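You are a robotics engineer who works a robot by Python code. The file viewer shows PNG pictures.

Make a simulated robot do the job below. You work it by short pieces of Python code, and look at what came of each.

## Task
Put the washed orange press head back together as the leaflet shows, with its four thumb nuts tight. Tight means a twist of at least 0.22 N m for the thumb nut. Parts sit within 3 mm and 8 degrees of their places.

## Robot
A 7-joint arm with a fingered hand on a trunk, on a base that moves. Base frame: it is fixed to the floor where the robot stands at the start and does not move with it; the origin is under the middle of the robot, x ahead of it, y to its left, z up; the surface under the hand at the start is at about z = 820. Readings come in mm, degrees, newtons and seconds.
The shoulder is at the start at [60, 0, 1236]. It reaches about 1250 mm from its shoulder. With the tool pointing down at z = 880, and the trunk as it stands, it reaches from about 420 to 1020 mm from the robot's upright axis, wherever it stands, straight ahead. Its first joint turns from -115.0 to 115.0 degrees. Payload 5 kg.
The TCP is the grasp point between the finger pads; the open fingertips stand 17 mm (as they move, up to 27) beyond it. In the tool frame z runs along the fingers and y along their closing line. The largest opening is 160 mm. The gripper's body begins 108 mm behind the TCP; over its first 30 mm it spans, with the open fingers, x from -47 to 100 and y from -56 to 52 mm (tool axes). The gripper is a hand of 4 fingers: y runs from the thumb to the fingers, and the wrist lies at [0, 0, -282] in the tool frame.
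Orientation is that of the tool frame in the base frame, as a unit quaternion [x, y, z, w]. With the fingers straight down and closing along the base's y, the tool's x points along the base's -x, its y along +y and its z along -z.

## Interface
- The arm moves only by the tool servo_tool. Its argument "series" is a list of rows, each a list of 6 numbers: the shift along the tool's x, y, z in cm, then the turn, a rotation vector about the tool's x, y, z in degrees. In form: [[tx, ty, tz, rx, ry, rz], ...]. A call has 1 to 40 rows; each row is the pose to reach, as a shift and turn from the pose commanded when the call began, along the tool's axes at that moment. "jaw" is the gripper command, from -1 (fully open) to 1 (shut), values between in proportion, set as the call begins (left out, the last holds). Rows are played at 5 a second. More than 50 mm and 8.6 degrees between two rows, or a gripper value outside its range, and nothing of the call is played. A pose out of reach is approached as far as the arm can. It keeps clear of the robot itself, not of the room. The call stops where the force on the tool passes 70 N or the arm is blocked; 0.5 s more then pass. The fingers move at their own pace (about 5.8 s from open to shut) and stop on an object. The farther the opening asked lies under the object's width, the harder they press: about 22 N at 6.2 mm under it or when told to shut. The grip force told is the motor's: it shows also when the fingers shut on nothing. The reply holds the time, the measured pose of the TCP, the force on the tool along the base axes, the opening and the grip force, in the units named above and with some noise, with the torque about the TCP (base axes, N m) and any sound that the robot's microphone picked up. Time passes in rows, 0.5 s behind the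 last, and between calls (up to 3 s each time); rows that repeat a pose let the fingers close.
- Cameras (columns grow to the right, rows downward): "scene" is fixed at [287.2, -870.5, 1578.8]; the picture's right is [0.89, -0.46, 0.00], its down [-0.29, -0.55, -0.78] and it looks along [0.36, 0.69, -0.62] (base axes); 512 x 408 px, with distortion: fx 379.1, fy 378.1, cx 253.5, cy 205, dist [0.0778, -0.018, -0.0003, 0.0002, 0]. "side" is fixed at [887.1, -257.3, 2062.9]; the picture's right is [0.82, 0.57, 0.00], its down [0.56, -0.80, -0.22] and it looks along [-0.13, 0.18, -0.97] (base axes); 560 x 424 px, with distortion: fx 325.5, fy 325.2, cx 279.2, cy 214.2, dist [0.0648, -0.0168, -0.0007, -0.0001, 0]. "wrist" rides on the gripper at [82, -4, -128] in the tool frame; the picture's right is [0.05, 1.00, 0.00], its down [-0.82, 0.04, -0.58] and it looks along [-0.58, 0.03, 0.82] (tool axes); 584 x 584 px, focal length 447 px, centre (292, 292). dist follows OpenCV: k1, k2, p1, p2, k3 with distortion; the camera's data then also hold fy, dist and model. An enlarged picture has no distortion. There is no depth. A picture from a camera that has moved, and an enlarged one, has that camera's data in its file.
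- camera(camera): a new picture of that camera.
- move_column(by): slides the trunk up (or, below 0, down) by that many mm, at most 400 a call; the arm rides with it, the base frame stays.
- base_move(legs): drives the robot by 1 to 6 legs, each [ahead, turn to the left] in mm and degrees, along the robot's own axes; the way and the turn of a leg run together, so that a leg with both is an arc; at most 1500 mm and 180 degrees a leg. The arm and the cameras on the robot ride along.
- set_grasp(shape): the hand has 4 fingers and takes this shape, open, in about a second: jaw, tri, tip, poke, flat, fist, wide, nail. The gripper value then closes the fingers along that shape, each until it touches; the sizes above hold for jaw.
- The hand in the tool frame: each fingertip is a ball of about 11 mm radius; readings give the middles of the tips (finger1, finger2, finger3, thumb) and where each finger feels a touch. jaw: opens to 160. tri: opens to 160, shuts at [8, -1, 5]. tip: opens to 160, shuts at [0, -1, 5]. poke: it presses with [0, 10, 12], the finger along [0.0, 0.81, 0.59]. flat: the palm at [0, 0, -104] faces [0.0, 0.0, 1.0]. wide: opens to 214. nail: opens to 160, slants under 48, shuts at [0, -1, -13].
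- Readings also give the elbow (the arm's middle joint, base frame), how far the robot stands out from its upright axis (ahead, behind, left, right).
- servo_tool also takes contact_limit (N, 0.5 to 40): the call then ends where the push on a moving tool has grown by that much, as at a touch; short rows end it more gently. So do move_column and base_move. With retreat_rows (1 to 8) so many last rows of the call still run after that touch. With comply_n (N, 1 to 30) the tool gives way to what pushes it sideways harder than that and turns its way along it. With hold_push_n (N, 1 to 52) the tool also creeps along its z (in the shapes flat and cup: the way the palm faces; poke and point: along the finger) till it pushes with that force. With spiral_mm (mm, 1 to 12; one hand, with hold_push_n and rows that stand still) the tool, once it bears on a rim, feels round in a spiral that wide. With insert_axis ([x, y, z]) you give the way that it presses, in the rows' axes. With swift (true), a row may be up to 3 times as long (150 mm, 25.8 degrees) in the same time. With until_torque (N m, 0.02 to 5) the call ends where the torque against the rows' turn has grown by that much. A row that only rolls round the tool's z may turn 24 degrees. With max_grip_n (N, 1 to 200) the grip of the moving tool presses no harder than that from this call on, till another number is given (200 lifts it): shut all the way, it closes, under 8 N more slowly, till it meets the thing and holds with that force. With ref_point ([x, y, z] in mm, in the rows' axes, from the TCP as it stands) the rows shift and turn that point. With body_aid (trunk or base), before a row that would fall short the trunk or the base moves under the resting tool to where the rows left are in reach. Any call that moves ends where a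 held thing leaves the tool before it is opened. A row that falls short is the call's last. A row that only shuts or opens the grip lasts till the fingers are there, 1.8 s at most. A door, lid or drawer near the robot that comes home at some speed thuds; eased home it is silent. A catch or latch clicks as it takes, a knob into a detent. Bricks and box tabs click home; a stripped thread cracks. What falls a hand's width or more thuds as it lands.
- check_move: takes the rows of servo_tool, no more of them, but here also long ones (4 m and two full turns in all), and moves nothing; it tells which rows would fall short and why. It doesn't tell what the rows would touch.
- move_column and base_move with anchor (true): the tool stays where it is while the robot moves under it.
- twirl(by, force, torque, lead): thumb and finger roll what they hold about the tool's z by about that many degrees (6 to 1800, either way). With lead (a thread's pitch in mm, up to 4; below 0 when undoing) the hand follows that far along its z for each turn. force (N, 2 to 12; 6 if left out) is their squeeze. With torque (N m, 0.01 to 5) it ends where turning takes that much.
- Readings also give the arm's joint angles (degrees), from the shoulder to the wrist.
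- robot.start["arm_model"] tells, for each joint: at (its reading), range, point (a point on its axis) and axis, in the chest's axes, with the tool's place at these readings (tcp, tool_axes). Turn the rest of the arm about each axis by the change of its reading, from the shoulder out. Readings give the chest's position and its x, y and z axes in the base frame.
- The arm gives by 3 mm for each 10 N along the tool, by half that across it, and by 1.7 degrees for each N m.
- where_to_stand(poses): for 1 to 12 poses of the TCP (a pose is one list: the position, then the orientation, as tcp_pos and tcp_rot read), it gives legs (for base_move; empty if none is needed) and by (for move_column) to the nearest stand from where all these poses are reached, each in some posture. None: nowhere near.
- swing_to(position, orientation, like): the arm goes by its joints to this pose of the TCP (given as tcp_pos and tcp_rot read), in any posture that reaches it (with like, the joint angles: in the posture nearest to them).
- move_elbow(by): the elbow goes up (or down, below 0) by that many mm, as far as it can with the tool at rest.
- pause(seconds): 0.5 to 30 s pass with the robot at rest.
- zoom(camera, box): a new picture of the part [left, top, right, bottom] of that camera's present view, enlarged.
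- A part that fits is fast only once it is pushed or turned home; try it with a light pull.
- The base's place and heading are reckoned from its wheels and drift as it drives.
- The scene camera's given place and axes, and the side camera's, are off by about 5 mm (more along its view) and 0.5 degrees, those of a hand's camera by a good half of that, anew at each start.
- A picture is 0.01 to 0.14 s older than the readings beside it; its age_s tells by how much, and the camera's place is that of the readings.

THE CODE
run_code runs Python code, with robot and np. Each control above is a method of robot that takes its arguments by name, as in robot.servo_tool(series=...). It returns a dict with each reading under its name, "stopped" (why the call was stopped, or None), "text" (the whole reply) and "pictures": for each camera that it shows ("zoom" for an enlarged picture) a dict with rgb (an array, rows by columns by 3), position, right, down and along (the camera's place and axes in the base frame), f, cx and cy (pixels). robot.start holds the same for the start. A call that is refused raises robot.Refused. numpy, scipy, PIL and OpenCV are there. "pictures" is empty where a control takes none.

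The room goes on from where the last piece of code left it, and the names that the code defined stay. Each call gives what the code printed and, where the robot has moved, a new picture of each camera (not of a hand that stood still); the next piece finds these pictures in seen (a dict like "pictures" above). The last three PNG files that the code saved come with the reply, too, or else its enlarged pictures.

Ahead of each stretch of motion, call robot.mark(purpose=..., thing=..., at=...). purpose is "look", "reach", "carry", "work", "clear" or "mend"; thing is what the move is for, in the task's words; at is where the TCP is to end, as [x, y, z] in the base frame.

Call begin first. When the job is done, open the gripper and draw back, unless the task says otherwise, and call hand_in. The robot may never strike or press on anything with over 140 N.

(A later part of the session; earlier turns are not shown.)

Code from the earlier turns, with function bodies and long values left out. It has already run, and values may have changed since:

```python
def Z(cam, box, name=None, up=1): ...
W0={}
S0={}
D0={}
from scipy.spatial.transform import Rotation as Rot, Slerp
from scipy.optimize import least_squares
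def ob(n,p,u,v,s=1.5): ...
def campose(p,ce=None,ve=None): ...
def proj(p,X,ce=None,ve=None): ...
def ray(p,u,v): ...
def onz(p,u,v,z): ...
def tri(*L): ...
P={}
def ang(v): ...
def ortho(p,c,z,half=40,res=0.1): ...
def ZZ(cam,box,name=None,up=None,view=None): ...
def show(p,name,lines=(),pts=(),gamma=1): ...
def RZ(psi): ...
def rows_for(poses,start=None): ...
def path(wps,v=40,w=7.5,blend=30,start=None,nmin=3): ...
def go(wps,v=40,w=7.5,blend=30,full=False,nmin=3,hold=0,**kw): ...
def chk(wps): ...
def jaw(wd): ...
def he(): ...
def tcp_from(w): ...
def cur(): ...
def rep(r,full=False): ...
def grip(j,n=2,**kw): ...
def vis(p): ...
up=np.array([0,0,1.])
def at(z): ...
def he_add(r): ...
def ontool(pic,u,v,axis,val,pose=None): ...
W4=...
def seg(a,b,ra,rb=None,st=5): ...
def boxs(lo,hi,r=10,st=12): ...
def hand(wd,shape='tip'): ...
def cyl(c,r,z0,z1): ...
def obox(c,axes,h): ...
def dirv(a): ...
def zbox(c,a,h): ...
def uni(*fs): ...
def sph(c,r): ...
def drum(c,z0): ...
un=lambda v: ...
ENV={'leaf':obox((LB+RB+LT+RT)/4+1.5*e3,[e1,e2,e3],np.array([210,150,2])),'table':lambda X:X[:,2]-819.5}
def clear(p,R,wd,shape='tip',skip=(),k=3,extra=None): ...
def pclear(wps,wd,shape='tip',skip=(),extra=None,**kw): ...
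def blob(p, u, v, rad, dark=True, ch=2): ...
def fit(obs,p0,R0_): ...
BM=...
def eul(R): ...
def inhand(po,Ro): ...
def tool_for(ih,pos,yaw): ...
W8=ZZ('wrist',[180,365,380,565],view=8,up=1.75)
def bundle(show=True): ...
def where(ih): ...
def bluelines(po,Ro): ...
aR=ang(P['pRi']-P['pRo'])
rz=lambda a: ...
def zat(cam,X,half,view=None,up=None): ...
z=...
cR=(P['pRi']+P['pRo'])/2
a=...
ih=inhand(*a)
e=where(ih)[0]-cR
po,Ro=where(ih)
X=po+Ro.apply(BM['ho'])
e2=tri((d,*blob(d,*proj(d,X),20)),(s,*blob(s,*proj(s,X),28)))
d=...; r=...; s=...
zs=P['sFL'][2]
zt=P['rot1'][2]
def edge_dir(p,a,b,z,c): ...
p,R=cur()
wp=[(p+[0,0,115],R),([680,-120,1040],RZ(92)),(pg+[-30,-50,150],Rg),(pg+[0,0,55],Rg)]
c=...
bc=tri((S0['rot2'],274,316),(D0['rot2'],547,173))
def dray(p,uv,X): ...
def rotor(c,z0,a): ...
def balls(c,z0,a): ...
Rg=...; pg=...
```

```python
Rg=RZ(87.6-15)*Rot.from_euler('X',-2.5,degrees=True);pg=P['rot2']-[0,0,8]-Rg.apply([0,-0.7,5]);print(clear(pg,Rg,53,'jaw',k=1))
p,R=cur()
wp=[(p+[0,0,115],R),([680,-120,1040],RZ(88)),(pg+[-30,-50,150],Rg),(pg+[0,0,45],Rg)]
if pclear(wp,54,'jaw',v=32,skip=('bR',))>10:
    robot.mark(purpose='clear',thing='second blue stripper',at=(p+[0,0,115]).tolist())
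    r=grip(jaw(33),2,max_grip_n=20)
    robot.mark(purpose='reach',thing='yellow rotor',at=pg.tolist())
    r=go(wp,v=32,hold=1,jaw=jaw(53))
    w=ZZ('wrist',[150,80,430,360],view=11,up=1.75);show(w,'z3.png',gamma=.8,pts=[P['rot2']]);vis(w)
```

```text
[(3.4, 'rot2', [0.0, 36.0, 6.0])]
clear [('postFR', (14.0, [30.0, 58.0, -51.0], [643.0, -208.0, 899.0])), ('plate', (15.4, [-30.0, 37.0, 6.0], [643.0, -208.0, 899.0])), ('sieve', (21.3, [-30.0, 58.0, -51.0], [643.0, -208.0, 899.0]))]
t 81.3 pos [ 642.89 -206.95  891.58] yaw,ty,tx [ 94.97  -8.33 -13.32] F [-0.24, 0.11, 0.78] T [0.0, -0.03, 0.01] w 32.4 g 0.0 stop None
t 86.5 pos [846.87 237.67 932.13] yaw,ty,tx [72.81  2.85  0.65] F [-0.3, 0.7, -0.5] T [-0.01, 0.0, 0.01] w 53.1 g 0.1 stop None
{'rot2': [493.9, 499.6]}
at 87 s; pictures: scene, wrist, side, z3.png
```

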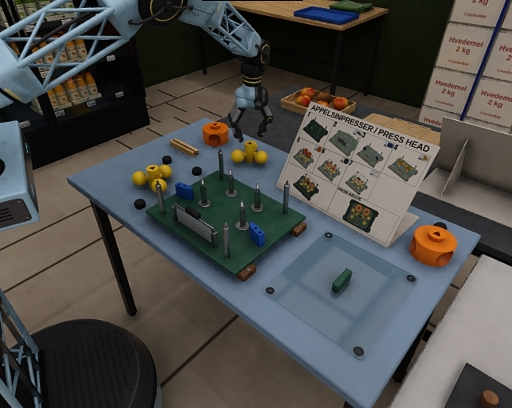

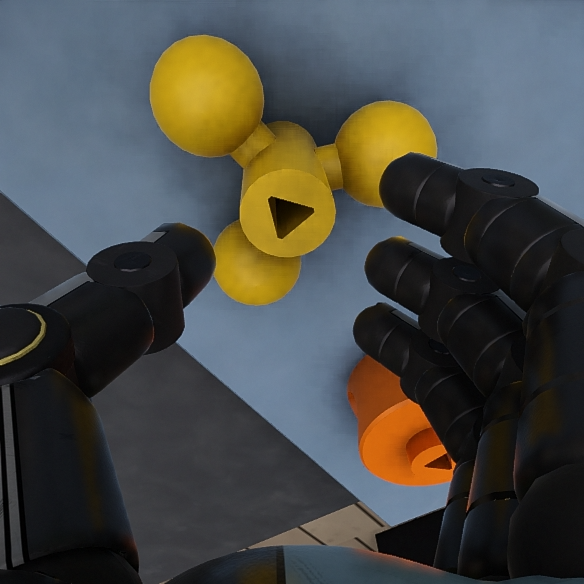

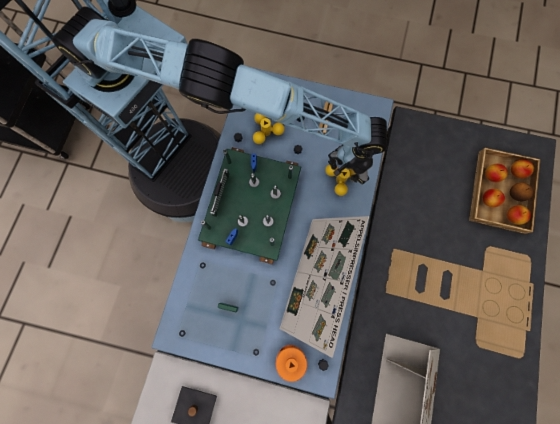

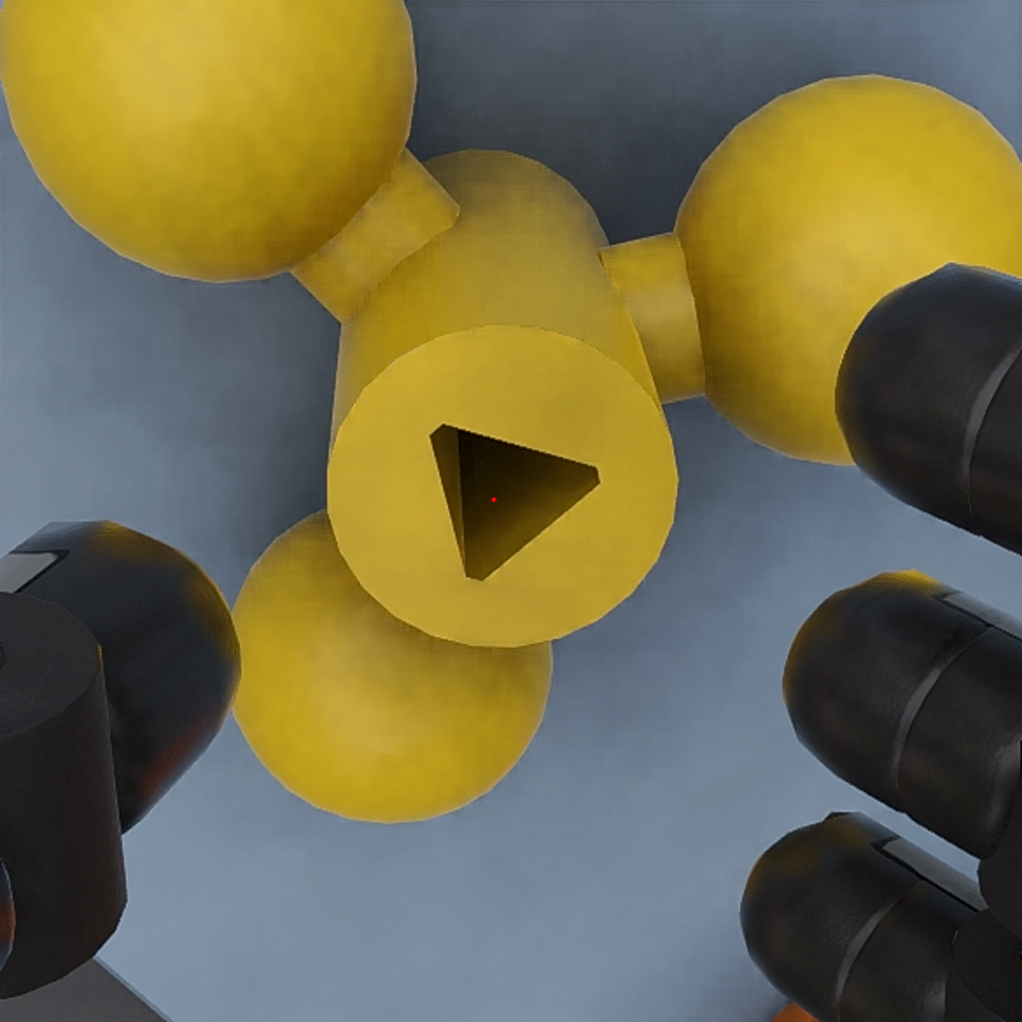

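```python
from scipy.ndimage import map_coordinates, gaussian_filter
def circ(r,z,n=48):
    a=np.arange(n)*2*np.pi/n;return np.c_[r*np.cos(a),r*np.sin(a),np.full(n,z)],np.c_[-np.sin(a),np.cos(a),np.zeros(n)]
def outline(kind,po,Ro,c):
    Xs,Ts=[],[]
    def add(X,T): Xs.append(po+Ro.apply(X));Ts.append(Ro.apply(T))
    cl=Ro.inv().apply(c-po)
    def sil(r,z0,z1,n=10):
        D=np.hypot(*cl[:2])
        if D>r*1.05:
            for sg in (1,-1):
                a=np.arctan2(cl[1],cl[0])+sg*np.arccos(r/D);add(np.c_[np.full(n,r*np.cos(a)),np.full(n,r*np.sin(a)),np.linspace(z0,z1,n)],np.tile([0,0,1.],(n,1)))
    def front(r,z,n=48):
        X,T=circ(r,z,n);m=((cl-X)[:,:2]*X[:,:2]).sum(1)>0
        if m.any(): add(X[m],T[m])
    if kind in('rotor','drum'):
        add(*circ(19.95,72))
        for k in range(3):
            n=-dirv(120*k);t=dirv(120*k+90);add(np.array([n*6.45+t*q+[0,0,72] for q in np.linspace(-7,7,10)]),np.tile(t,(10,1)))
    if kind=='rotor':
        sil(20,45,69);front(19.95,0)
        for k in range(3):
            b=po+Ro.apply(50*dirv(120*k)+[0,0,29]);dd=b-c;D=np.linalg.norm(dd);dd/=D;u=un(np.cross(dd,[.3,.2,1]));v=np.cross(dd,u);a=np.arange(40)*np.pi/20;rr=24.85
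            Xs.append(b-dd*rr*rr/D+rr*np.sqrt(1-rr*rr/D/D)*(np.outer(np.cos(a),u)+np.outer(np.sin(a),v)));Ts.append(np.outer(-np.sin(a),u)+np.outer(np.cos(a),v))
    if kind=='drum':
        add(*circ(49.9,58,72));front(51.9,DB,72);front(19.95,58)
    if kind=='nut':
        add(*circ(NR,20,40))
    X=np.vstack(Xs);T=np.vstack(Ts)
    # self occlusion
    f={'rotor':rotor([0,0],0,0),'drum':uni(cyl([0,0],51,1,57),cyl([0,0],20,0,72)),'nut':cyl([0,0],10,0,19)}[kind]
    Xl=Ro.inv().apply(X-po);dl=cl-Xl;dl/=np.linalg.norm(dl,axis=1)[:,None];ok=np.ones(len(X),bool)
    for t in np.arange(2,110,3): ok&=f(Xl+t*dl)>-.6
    return X,T,ok
DB=2;NR=12
def unocc(X,c,wd,shape):
    p,R=cur();H=hand(wd,shape);H=H[~((H[:,0]>44)&(H[:,2]<-105))];C=R.apply(H[:,:3])+p
    keep=np.linalg.norm(C-c,axis=1)>H[:,3]+20;C=C[keep];H=H[keep]
    dd=X-c;L=np.linalg.norm(dd,axis=1);dd=dd/L[:,None];t=np.clip(dd@(C-c).T,0,L[:,None]);d2=((C-c)**2).sum(1)[None]-2*t*(dd@(C-c).T)+t*t
    return (d2>(H[:,3]+1.5)**2).all(1)
def efit(kind,pics,po,Ro,wd,shape='jaw',steps=(5,3,1.5,.8,.8),names=None,rotw=0,upright=False):
    ims=[gaussian_filter(np.sqrt(p['rgb'].astype(float)),(.8,.8,0)) for p in pics]
    for mm in steps:
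        D=[]
        for p,im in zip(pics,ims):
            c=campose(p)[0];X,T,ok=outline(kind,po,Ro,c);ok&=unocc(X,c,wd,shape);X=X[ok];T=T[ok]
            uv=proj(p,X)/p['up'];t=proj(p,X+.1*T)/p['up']-uv;t/=np.linalg.norm(t,axis=1)[:,None];n=np.c_[-t[:,1],t[:,0]]
            sc=p['f']/np.linalg.norm(po-c);o=np.arange(-mm*sc-1,mm*sc+1.01,.25)
            S=uv[:,None]+o[None,:,None]*n[:,None]-.5
            I=np.stack([map_coordinates(im[...,k],[S[...,1],S[...,0]],order=1,mode='nearest') for k in range(3)],-1)
            g=np.linalg.norm(I[:,4:]-I[:,:-4],axis=2);oo=o[2:-2];j=(g*np.exp(-.5*(oo/(mm*sc*1.2))**2)).argmax(1)
            m=(g[np.arange(len(j)),j]>.12)&(j>0)&(j<len(oo)-1)&(uv>3).all(1)&(uv<np.array(im.shape[1::-1])-3).all(1)
            D.append((p,Ro.inv().apply(X[m]-po) if m.any() else np.zeros((0,3)),(uv+oo[j][:,None]*n)[m],n[m],sc))
        def f(x):
            R=Rot.from_rotvec(x[3:])*Ro
            return np.concatenate([((proj(p,po+x[:3]+R.apply(Xl))/p['up']-q)*n).sum(1)/sc for p,Xl,q,n,sc in D if len(Xl)]+[x[3:]*(rotw+.5),x[:3]*.005,R.apply(up)[:2]*(0 if not upright else 10)]+[R.apply(up)[:2]*10]*(200 if upright else 0))
        s=least_squares(f,np.zeros(6),loss='cauchy',f_scale=max(mm/5,.15),x_scale=[1,1,1,.02,.02,.02]);po=po+s.x[:3];Ro=Rot.from_rotvec(s.x[3:])*Ro
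    N=sum(len(d_[1]) for d_ in D)
    print('efit n',[len(d_[1]) for d_ in D],'med mm',np.median(np.abs(s.fun[:N])).round(2),'pos',po,'eul',eul(Ro))
    for p,nm in zip(pics,names or []):
        c=campose(p)[0];X,T,ok=outline(kind,po,Ro,c);show(p,nm,pts=X[ok&unocc(X,c,wd,shape)],gamma=.8)
    return po,Ro
po,Ro=efit('rotor',[w],P['rot2']-[0,0,72],rz(57.6),53,names=['z1.png']);top=po+Ro.apply([0,0,72]);print(top-P['rot2'])
if np.linalg.norm(top-P['rot2'])<2.5:
    ob('rot2',w,*proj(w,top),2)
    pg=top-[0,0,8]-Rg.apply([0,-0.7,5])
    r=go([(pg,Rg)],v=6,contact_limit=4);print(cur()[1].inv().apply(top-cur()[0]))
    if not r['stopped'] and 'touch' not in r and abs(cur()[1].inv().apply(top-cur()[0])[0])<2:
        r=grip(jaw(33),3,max_grip_n=10)
        w=ZZ('wrist',[100,40,480,420],view=11.5,up=1.75);po,Ro=efit('rotor',[w],po,Ro,38,names=['z2.png'])
```

```text
efit n [179] med mm 0.12 pos [845.87 235.83 820.53] eul [57.51  0.   -0.01]
[-1.11 -0.07 -0.13]
t 89.3 pos [846.16 236.47 891.66] yaw,ty,tx [72.34  2.07  0.86] F [0.0, 0.4, 0.2] T [-0.02, 0.02, 0.01] w 53.1 g 0.1 stop None
[ 0.68  0.12 -0.86]
t 91.2 pos [846.07 236.48 891.83] yaw,ty,tx [72.34  2.11  0.87] F [0.36, 0.11, 0.01] T [0.03, 0.04, -0.01] w 33.8 g 6.8 stop None
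   touch [None, [-0.1, 23.1, 5.6], None, [0.6, -18.4, 4.2]]
efit n [175] med mm 0.13 pos [846.19 236.76 821.51] eul [57.72 -2.05 -0.68]
at 91 s; pictures: scene, wrist, side, z1.png, z2.png
```

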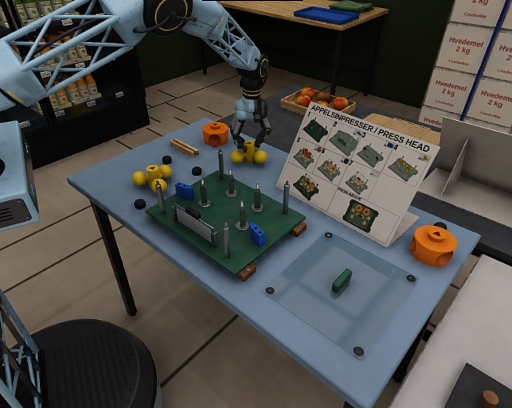

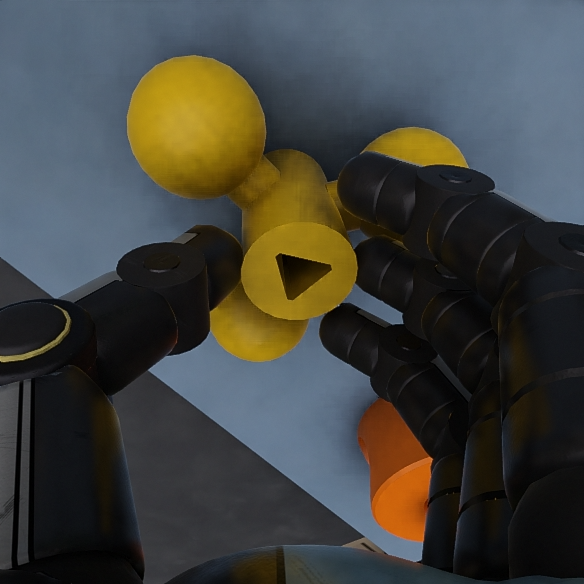

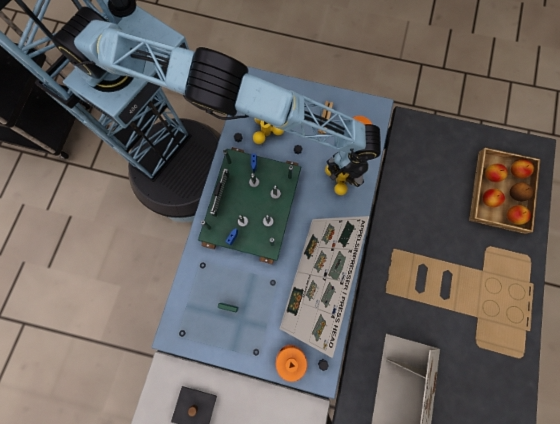

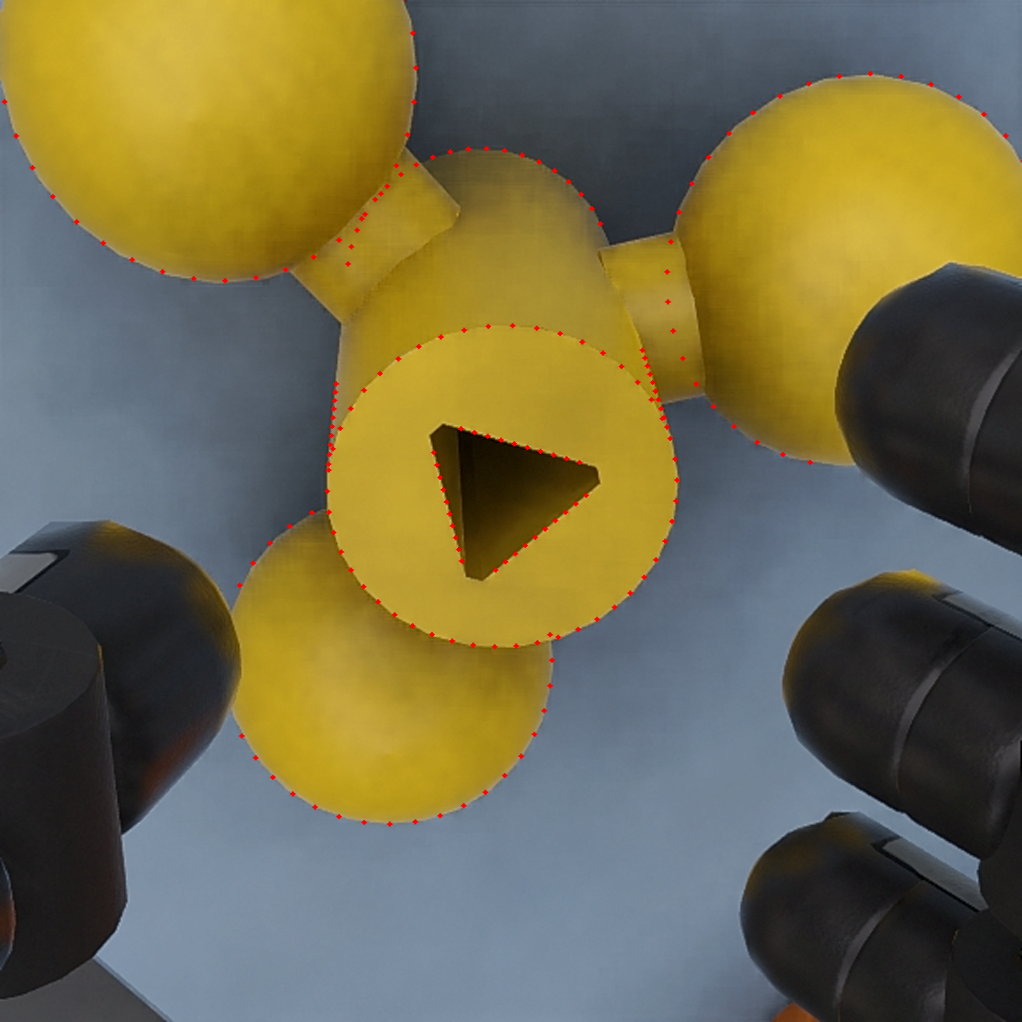

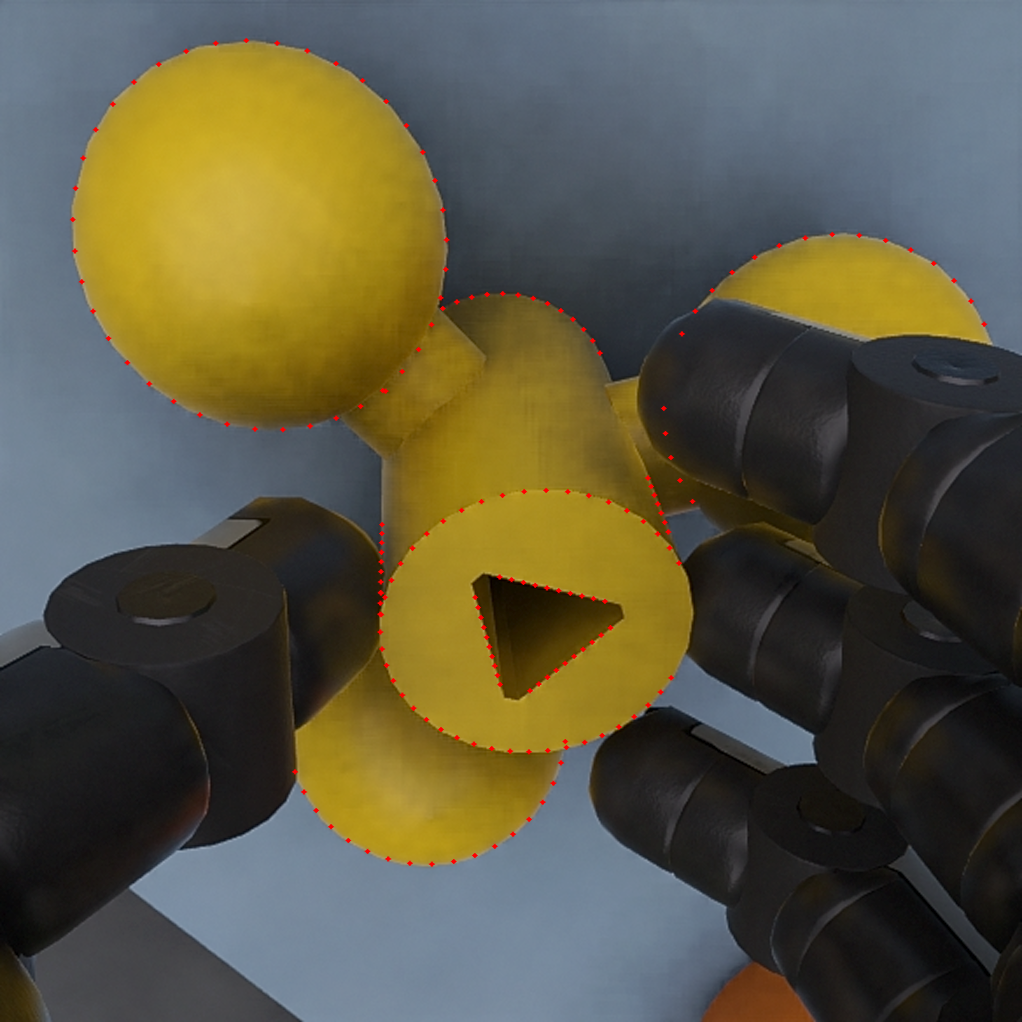

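```python
def intool(po,Ro,h=72):
    p,R=cur();print('top in tool',R.inv().apply(po+Ro.apply([0,0,h])-p),'axis',np.degrees(R.inv().apply(Ro.apply(up))[:2]))
intool(po,Ro)
r=grip(jaw(26),2,max_grip_n=12)
w=ZZ('wrist',[100,40,480,420],view=11.5,up=1.75);po,Ro=efit('rotor',[w],po,Ro,36);intool(po,Ro);ih=inhand(po,Ro)
if r['gripper_width']>28:
    robot.mark(purpose='carry',thing='yellow rotor',at=(P['sFL']-[0,0,16]).tolist())
    p,R=cur();r=go([(p+[0,0,16],R)],v=6,hold=2)
    w=ZZ('wrist',[100,40,480,420],view=11.5,up=1.75);po,Ro=efit('rotor',[w],*where(ih),36,names=['z1.png']);intool(po,Ro);print(r['fingertips'])
```

```text
top in tool [-0.34  2.74 -1.52] axis [-0.22  4.43]
t 92.0 pos [846.12 236.46 891.99] yaw,ty,tx [72.34  2.1   0.87] F [0.46, 0.09, 0.91] T [0.02, 0.0, 0.01] w 31.5 g 11.9 stop None
   touch [None, [0.1, 23.8, 6.2], None, [0.3, -18.7, 4.5]]
efit n [172] med mm 0.14 pos [846.1  236.75 821.74] eul [57.69 -2.4  -0.77]
top in tool [-0.28  3.33 -1.55] axis [-0.2   4.77]
t 93.7 pos [847.38 235.73 907.84] yaw,ty,tx [72.27  2.16  1.  ] F [-0.41, -0.19, -1.49] T [0.03, 0.02, -0.02] w 30.3 g 11.8 stop None
   touch [None, [-0.4, 24.2, 7.7], None, [-0.1, -17.9, 3.8]]
efit n [172] med mm 0.15 pos [847.37 236.17 836.89] eul [57.66 -2.37 -0.68]
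top in tool [-0.33  3.27 -0.84] axis [-0.22  4.82]
[[29.9, 20.8, 5.3], [-0.2, 30.9, 7.2], [-30.2, 20.0, 5.2], [0.5, -28.2, 3.6]]
at 94 s; pictures: scene, wrist, side, z1.png
```

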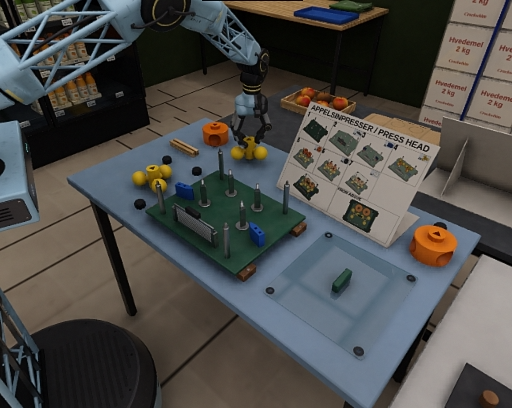

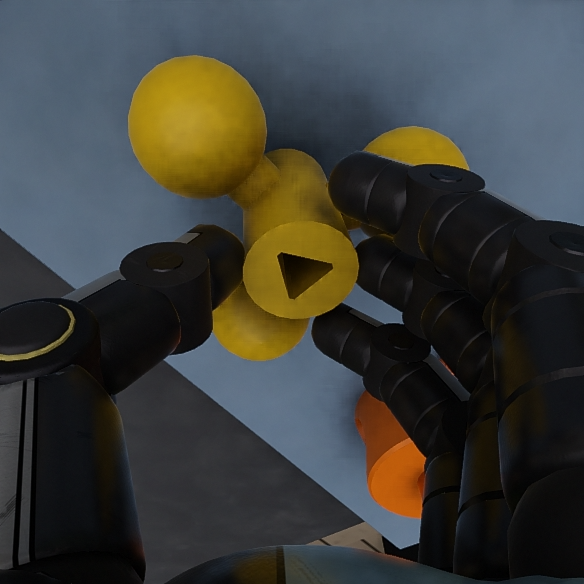

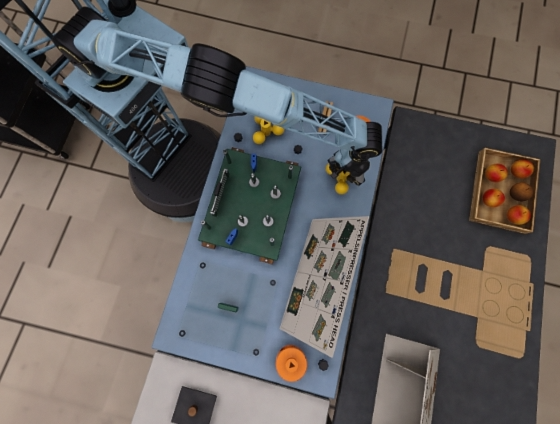

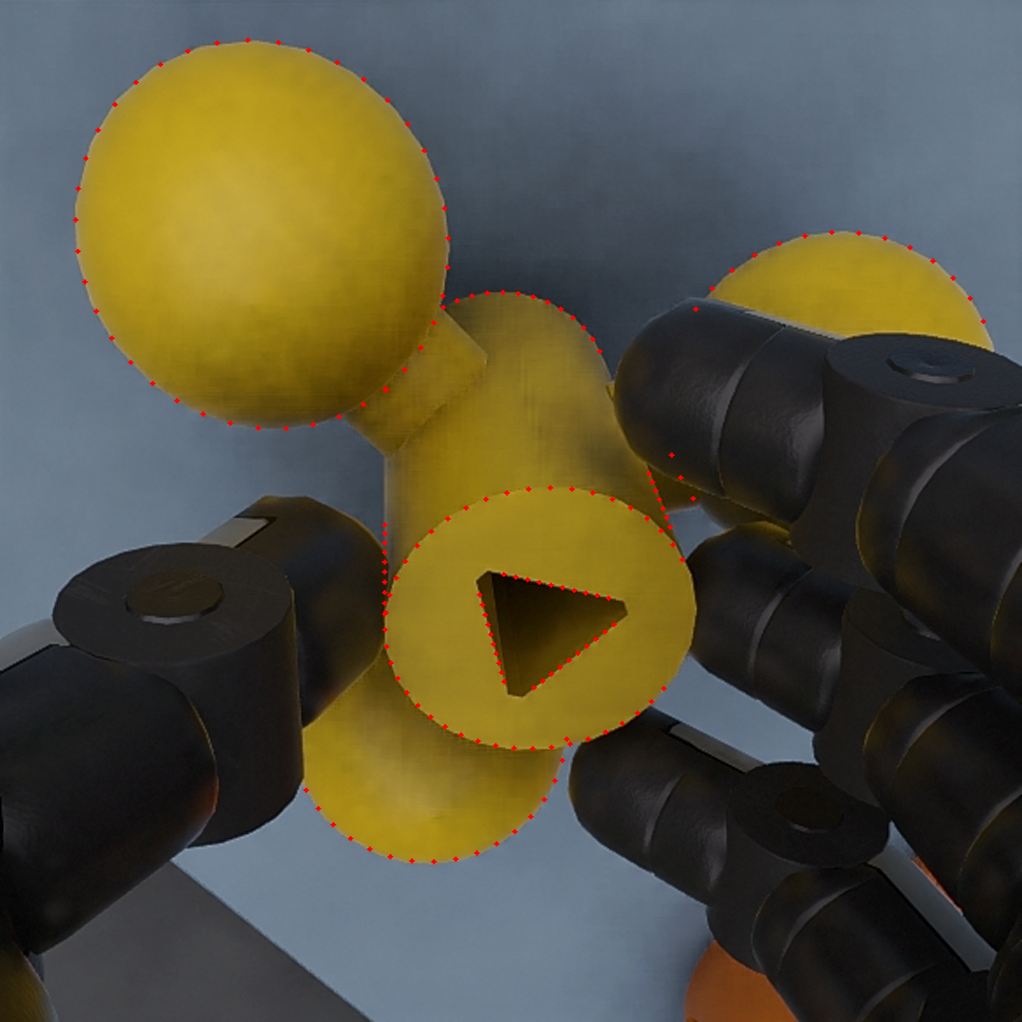

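```python
ih=inhand(po,Ro);del ENV['rot2']
def held(kind,ih):
    if kind=='rotor': ex=np.vstack([seg([0,0,20],[0,0,52],20),[[*(50*dirv(120*k)+[0,0,29]),25] for k in range(3)],np.c_[circ(16,4,12)[0],np.full(12,4)],[[0,0,8,8]]])
    if kind=='drum': ex=np.vstack([np.c_[circ(46,z_,36)[0],np.full(36,6)] for z_ in (6,20,36,52)]+[[[0,0,25,25]],np.c_[circ(28,12,12)[0],np.full(12,12)]])
    if kind=='nut': ex=np.vstack([np.c_[circ(9,z_,8)[0],np.full(8,8)] for z_ in (8,12)])
    ex=ex.astype(float);ex[:,:3]=ih[1].apply(ex[:,:3])+ih[0];return ex
VN=[20]
def look(kind,ih,wd,shape='jaw',tgt=None,half=(42,48),wbox=[100,40,480,420],h=72):
    VN[0]+=1;x0=where(ih);c=x0[0]+x0[1].apply([0,0,h*.4])
    w=ZZ('wrist',wbox,view=VN[0],up=1.75);s=zat('scene',c,half[0]);d=zat('side',c,half[1])
    a=efit(kind,[w],*x0,wd,shape,names=['z3.png']);intool(*a,h)
    b=efit(kind,[s,d],*a,wd,shape,steps=(3,1.5,.8,.8),names=['z1.png','z2.png'],rotw=300)
    if tgt is not None: print('wrist',a[0]-tgt,'fixed',b[0]-tgt)
    return a,b,(w,s,d)
pl,RL=tool_for(ih,P['sFL']+[0,0,10],66);p,R=cur()
print(clear(pl-[0,0,98],RL,54,'jaw',skip=('sFL','plate'),extra=held('rotor',ih)))
wp=[(p+[0,0,90],R),(np.r_[p[:2]-[45,35],1078],R),(np.r_[pl[:2]+[8,6],1078],RL),(pl,RL)]
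if pclear(wp,36,'jaw',extra=held('rotor',ih),v=26,blend=25)>7:
    r=go(wp,v=26,blend=25,hold=1)
    a,b,pics=look('rotor',ih,34,tgt=P['sFL'])
```

```text
[(11.7, 'bL', [-49.0, -13.0, 41.0]), (26.6, 'sBL', [0.0, -52.0, -39.0]), (27.5, 'sieve', [13.0, 48.0, 46.0])]
clear [('sFL', (11.8, [-0.0, -1.0, 51.0], [582.0, 19.0, 1029.0])), ('table', (21.9, [4.0, 13.0, 68.0], [847.0, 236.0, 913.0])), ('postBL', (32.7, [-4.0, 13.0, 68.0], [698.0, 114.0, 1078.0]))]
t 98.7 pos [ 580.57   18.53 1027.59] yaw,ty,tx [80.67  4.69  0.81] F [-0.1, -0.2, -2.1] T [-0.02, 0.0, -0.02] w 29.4 g 12.0 stop None
   touch [None, [0.4, 22.7, 6.5], None, [0.1, -17.9, 4.8]]
efit n [167] med mm 0.09 pos [577.45  19.12 956.8 ] eul [66.13  0.23 -0.  ]
top in tool [-0.13  2.98 -0.96] axis [-0.08  4.53]
efit n [185, 57] med mm 0.08 pos [577.7   18.37 957.73] eul [66.18  0.3  -0.08]
wrist [-1.5  -0.85  8.99] fixed [-1.26 -1.6   9.92]
at 99 s; pictures: scene, wrist, side, z3.png, z1.png, z2.png
```

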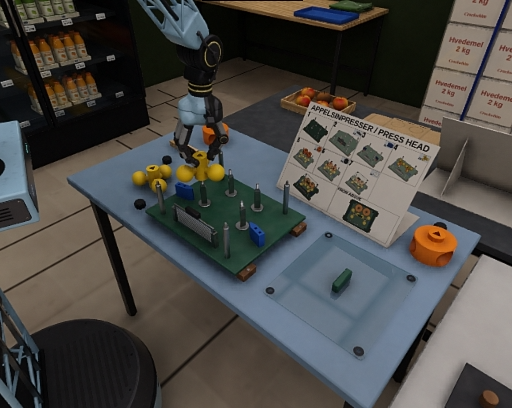

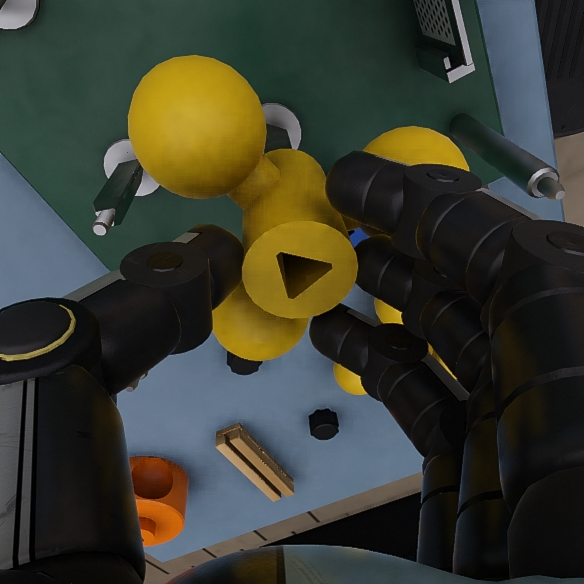

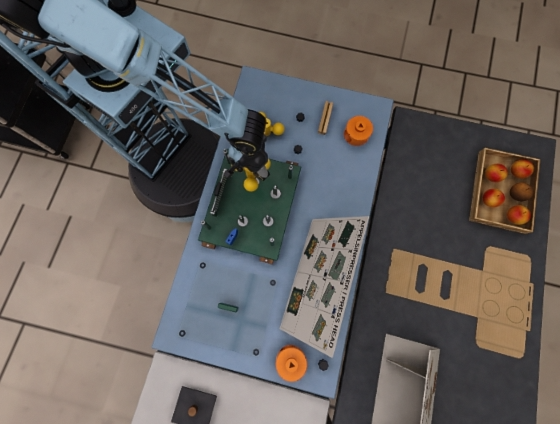

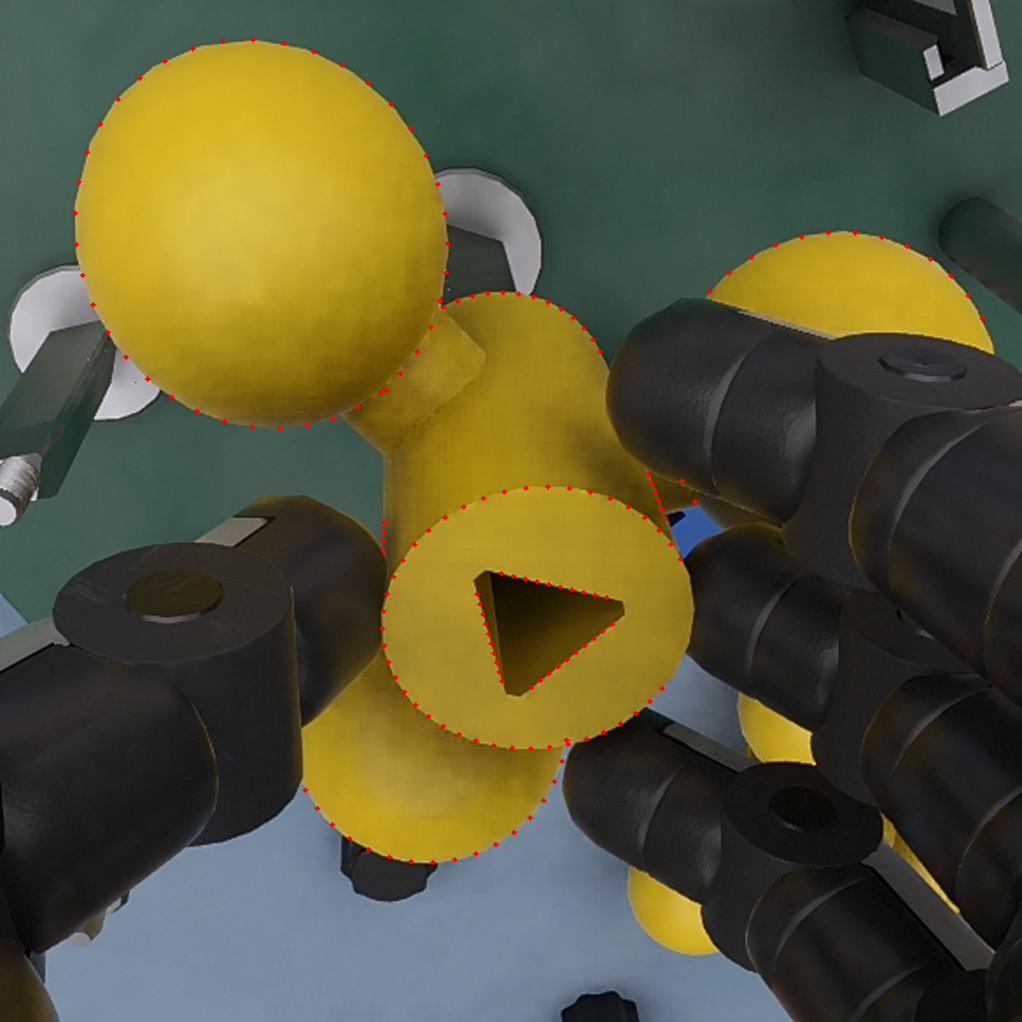

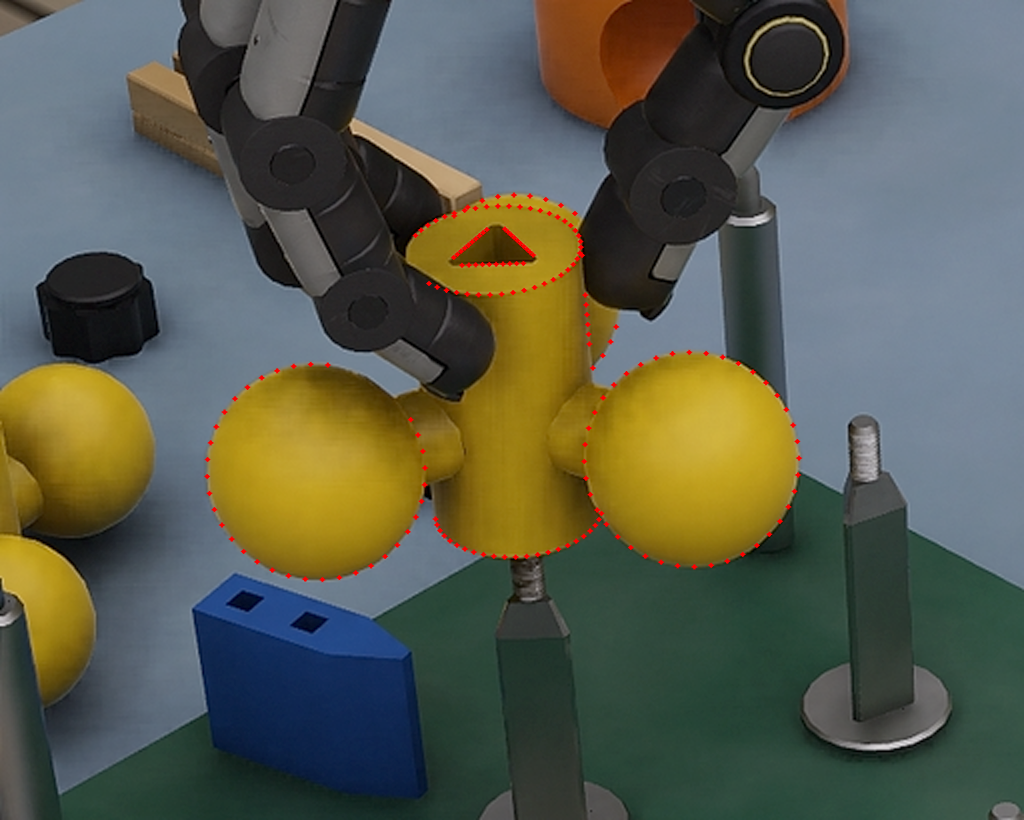

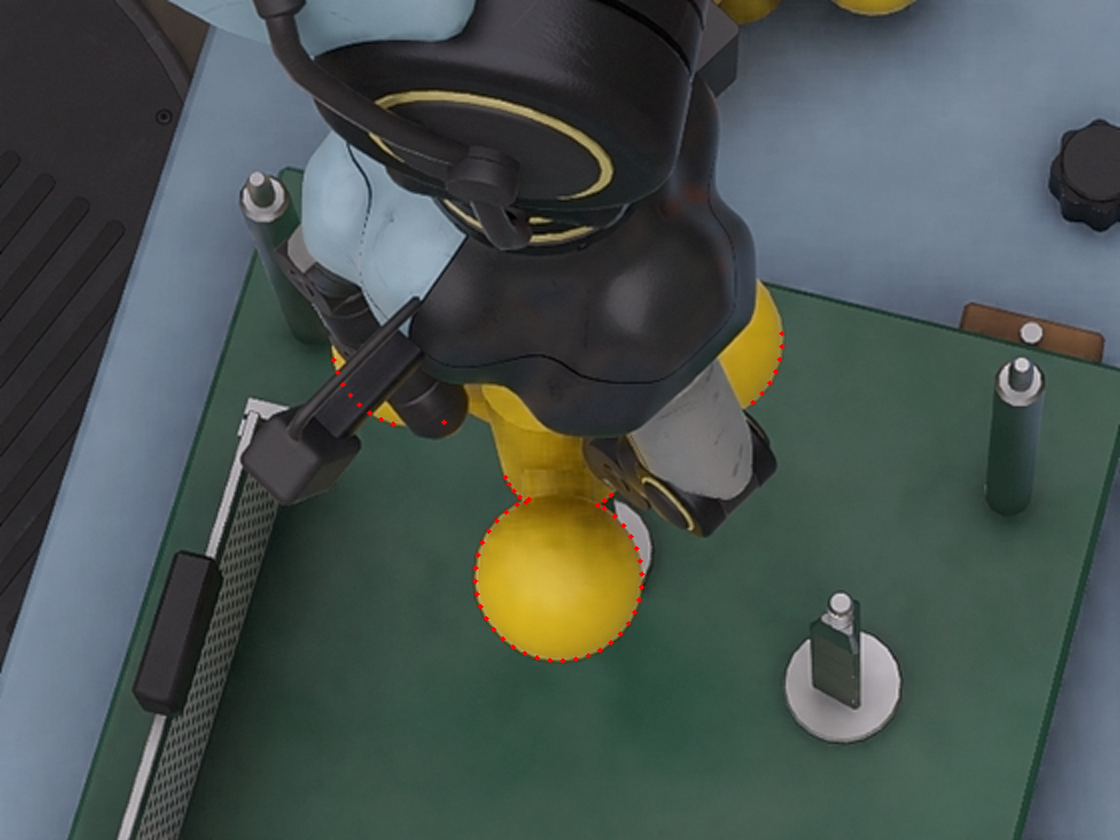

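```python
def slide_on(ih,tgt,yaw,depth=87.5,lim=6):
    r=go([tool_for(ih,tgt+[0,0,3],yaw),tool_for(ih,tgt-[0,0,10],yaw)],v=5,blend=2,contact_limit=4)
    e=where(ih)[0]-tgt;print('e',e,eul(where(ih)[1]))
    if r['stopped']: return r
    p,R=cur();q=p-np.r_[e[:2]*.8,0]
    r=go([(q-[0,0,8],R),(q-[0,0,depth+2+e[2]],R)],v=5,blend=2,contact_limit=lim);print('e',where(ih)[0]-tgt)
    return r
ih=inhand(b[0],a[1])
r=slide_on(ih,P['sFL'],66)
a,b,pics=look('rotor',ih,34,tgt=P['sFL'])
```

```text
t 100.5 pos [ 581.92   19.94 1008.02] yaw,ty,tx [80.72  4.74  0.76] F [0.2, -0.1, -1.3] T [-0.01, 0.02, -0.01] w 29.4 g 11.6 stop None
   touch [None, [-0.3, 22.3, 6.9], None, [0.6, -18.6, 5.0]]
e [ 0.04 -0.25 -9.65] [66.18  0.27 -0.05]
t 105.0 pos [582.02  20.57 931.61] yaw,ty,tx [80.65  4.7   0.77] F [-0.4, 0.0, 0.7] T [0.03, 0.01, 0.07] w 29.4 g 11.7 stop stopped in row 19: the force on the tool changed by as much as was asked; the commanded pose now lies on the row's line, as far along as the tool got
   touch [None, [-0.1, 23.0, 6.9], None, [0.5, -18.3, 4.7]]
   stopped in row 19 the force on the tool changed by as much as was asked; the commanded pose now lies on the row's line, as far along as the tool got
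e [  0.18   0.4  -86.06]
efit n [166] med mm 0.08 pos [578.79  21.16 861.28] eul [66.14  0.16  0.13]
top in tool [ 0.06  3.19 -1.41] axis [0.1  4.59]
efit n [188, 48] med mm 0.1 pos [578.89  20.12 860.63] eul [66.16  0.19 -0.  ]
wrist [ -0.17   1.2  -86.53] fixed [ -0.07   0.15 -87.18]
at 105 s; pictures: scene, wrist, side, z3.png, z1.png, z2.png
```

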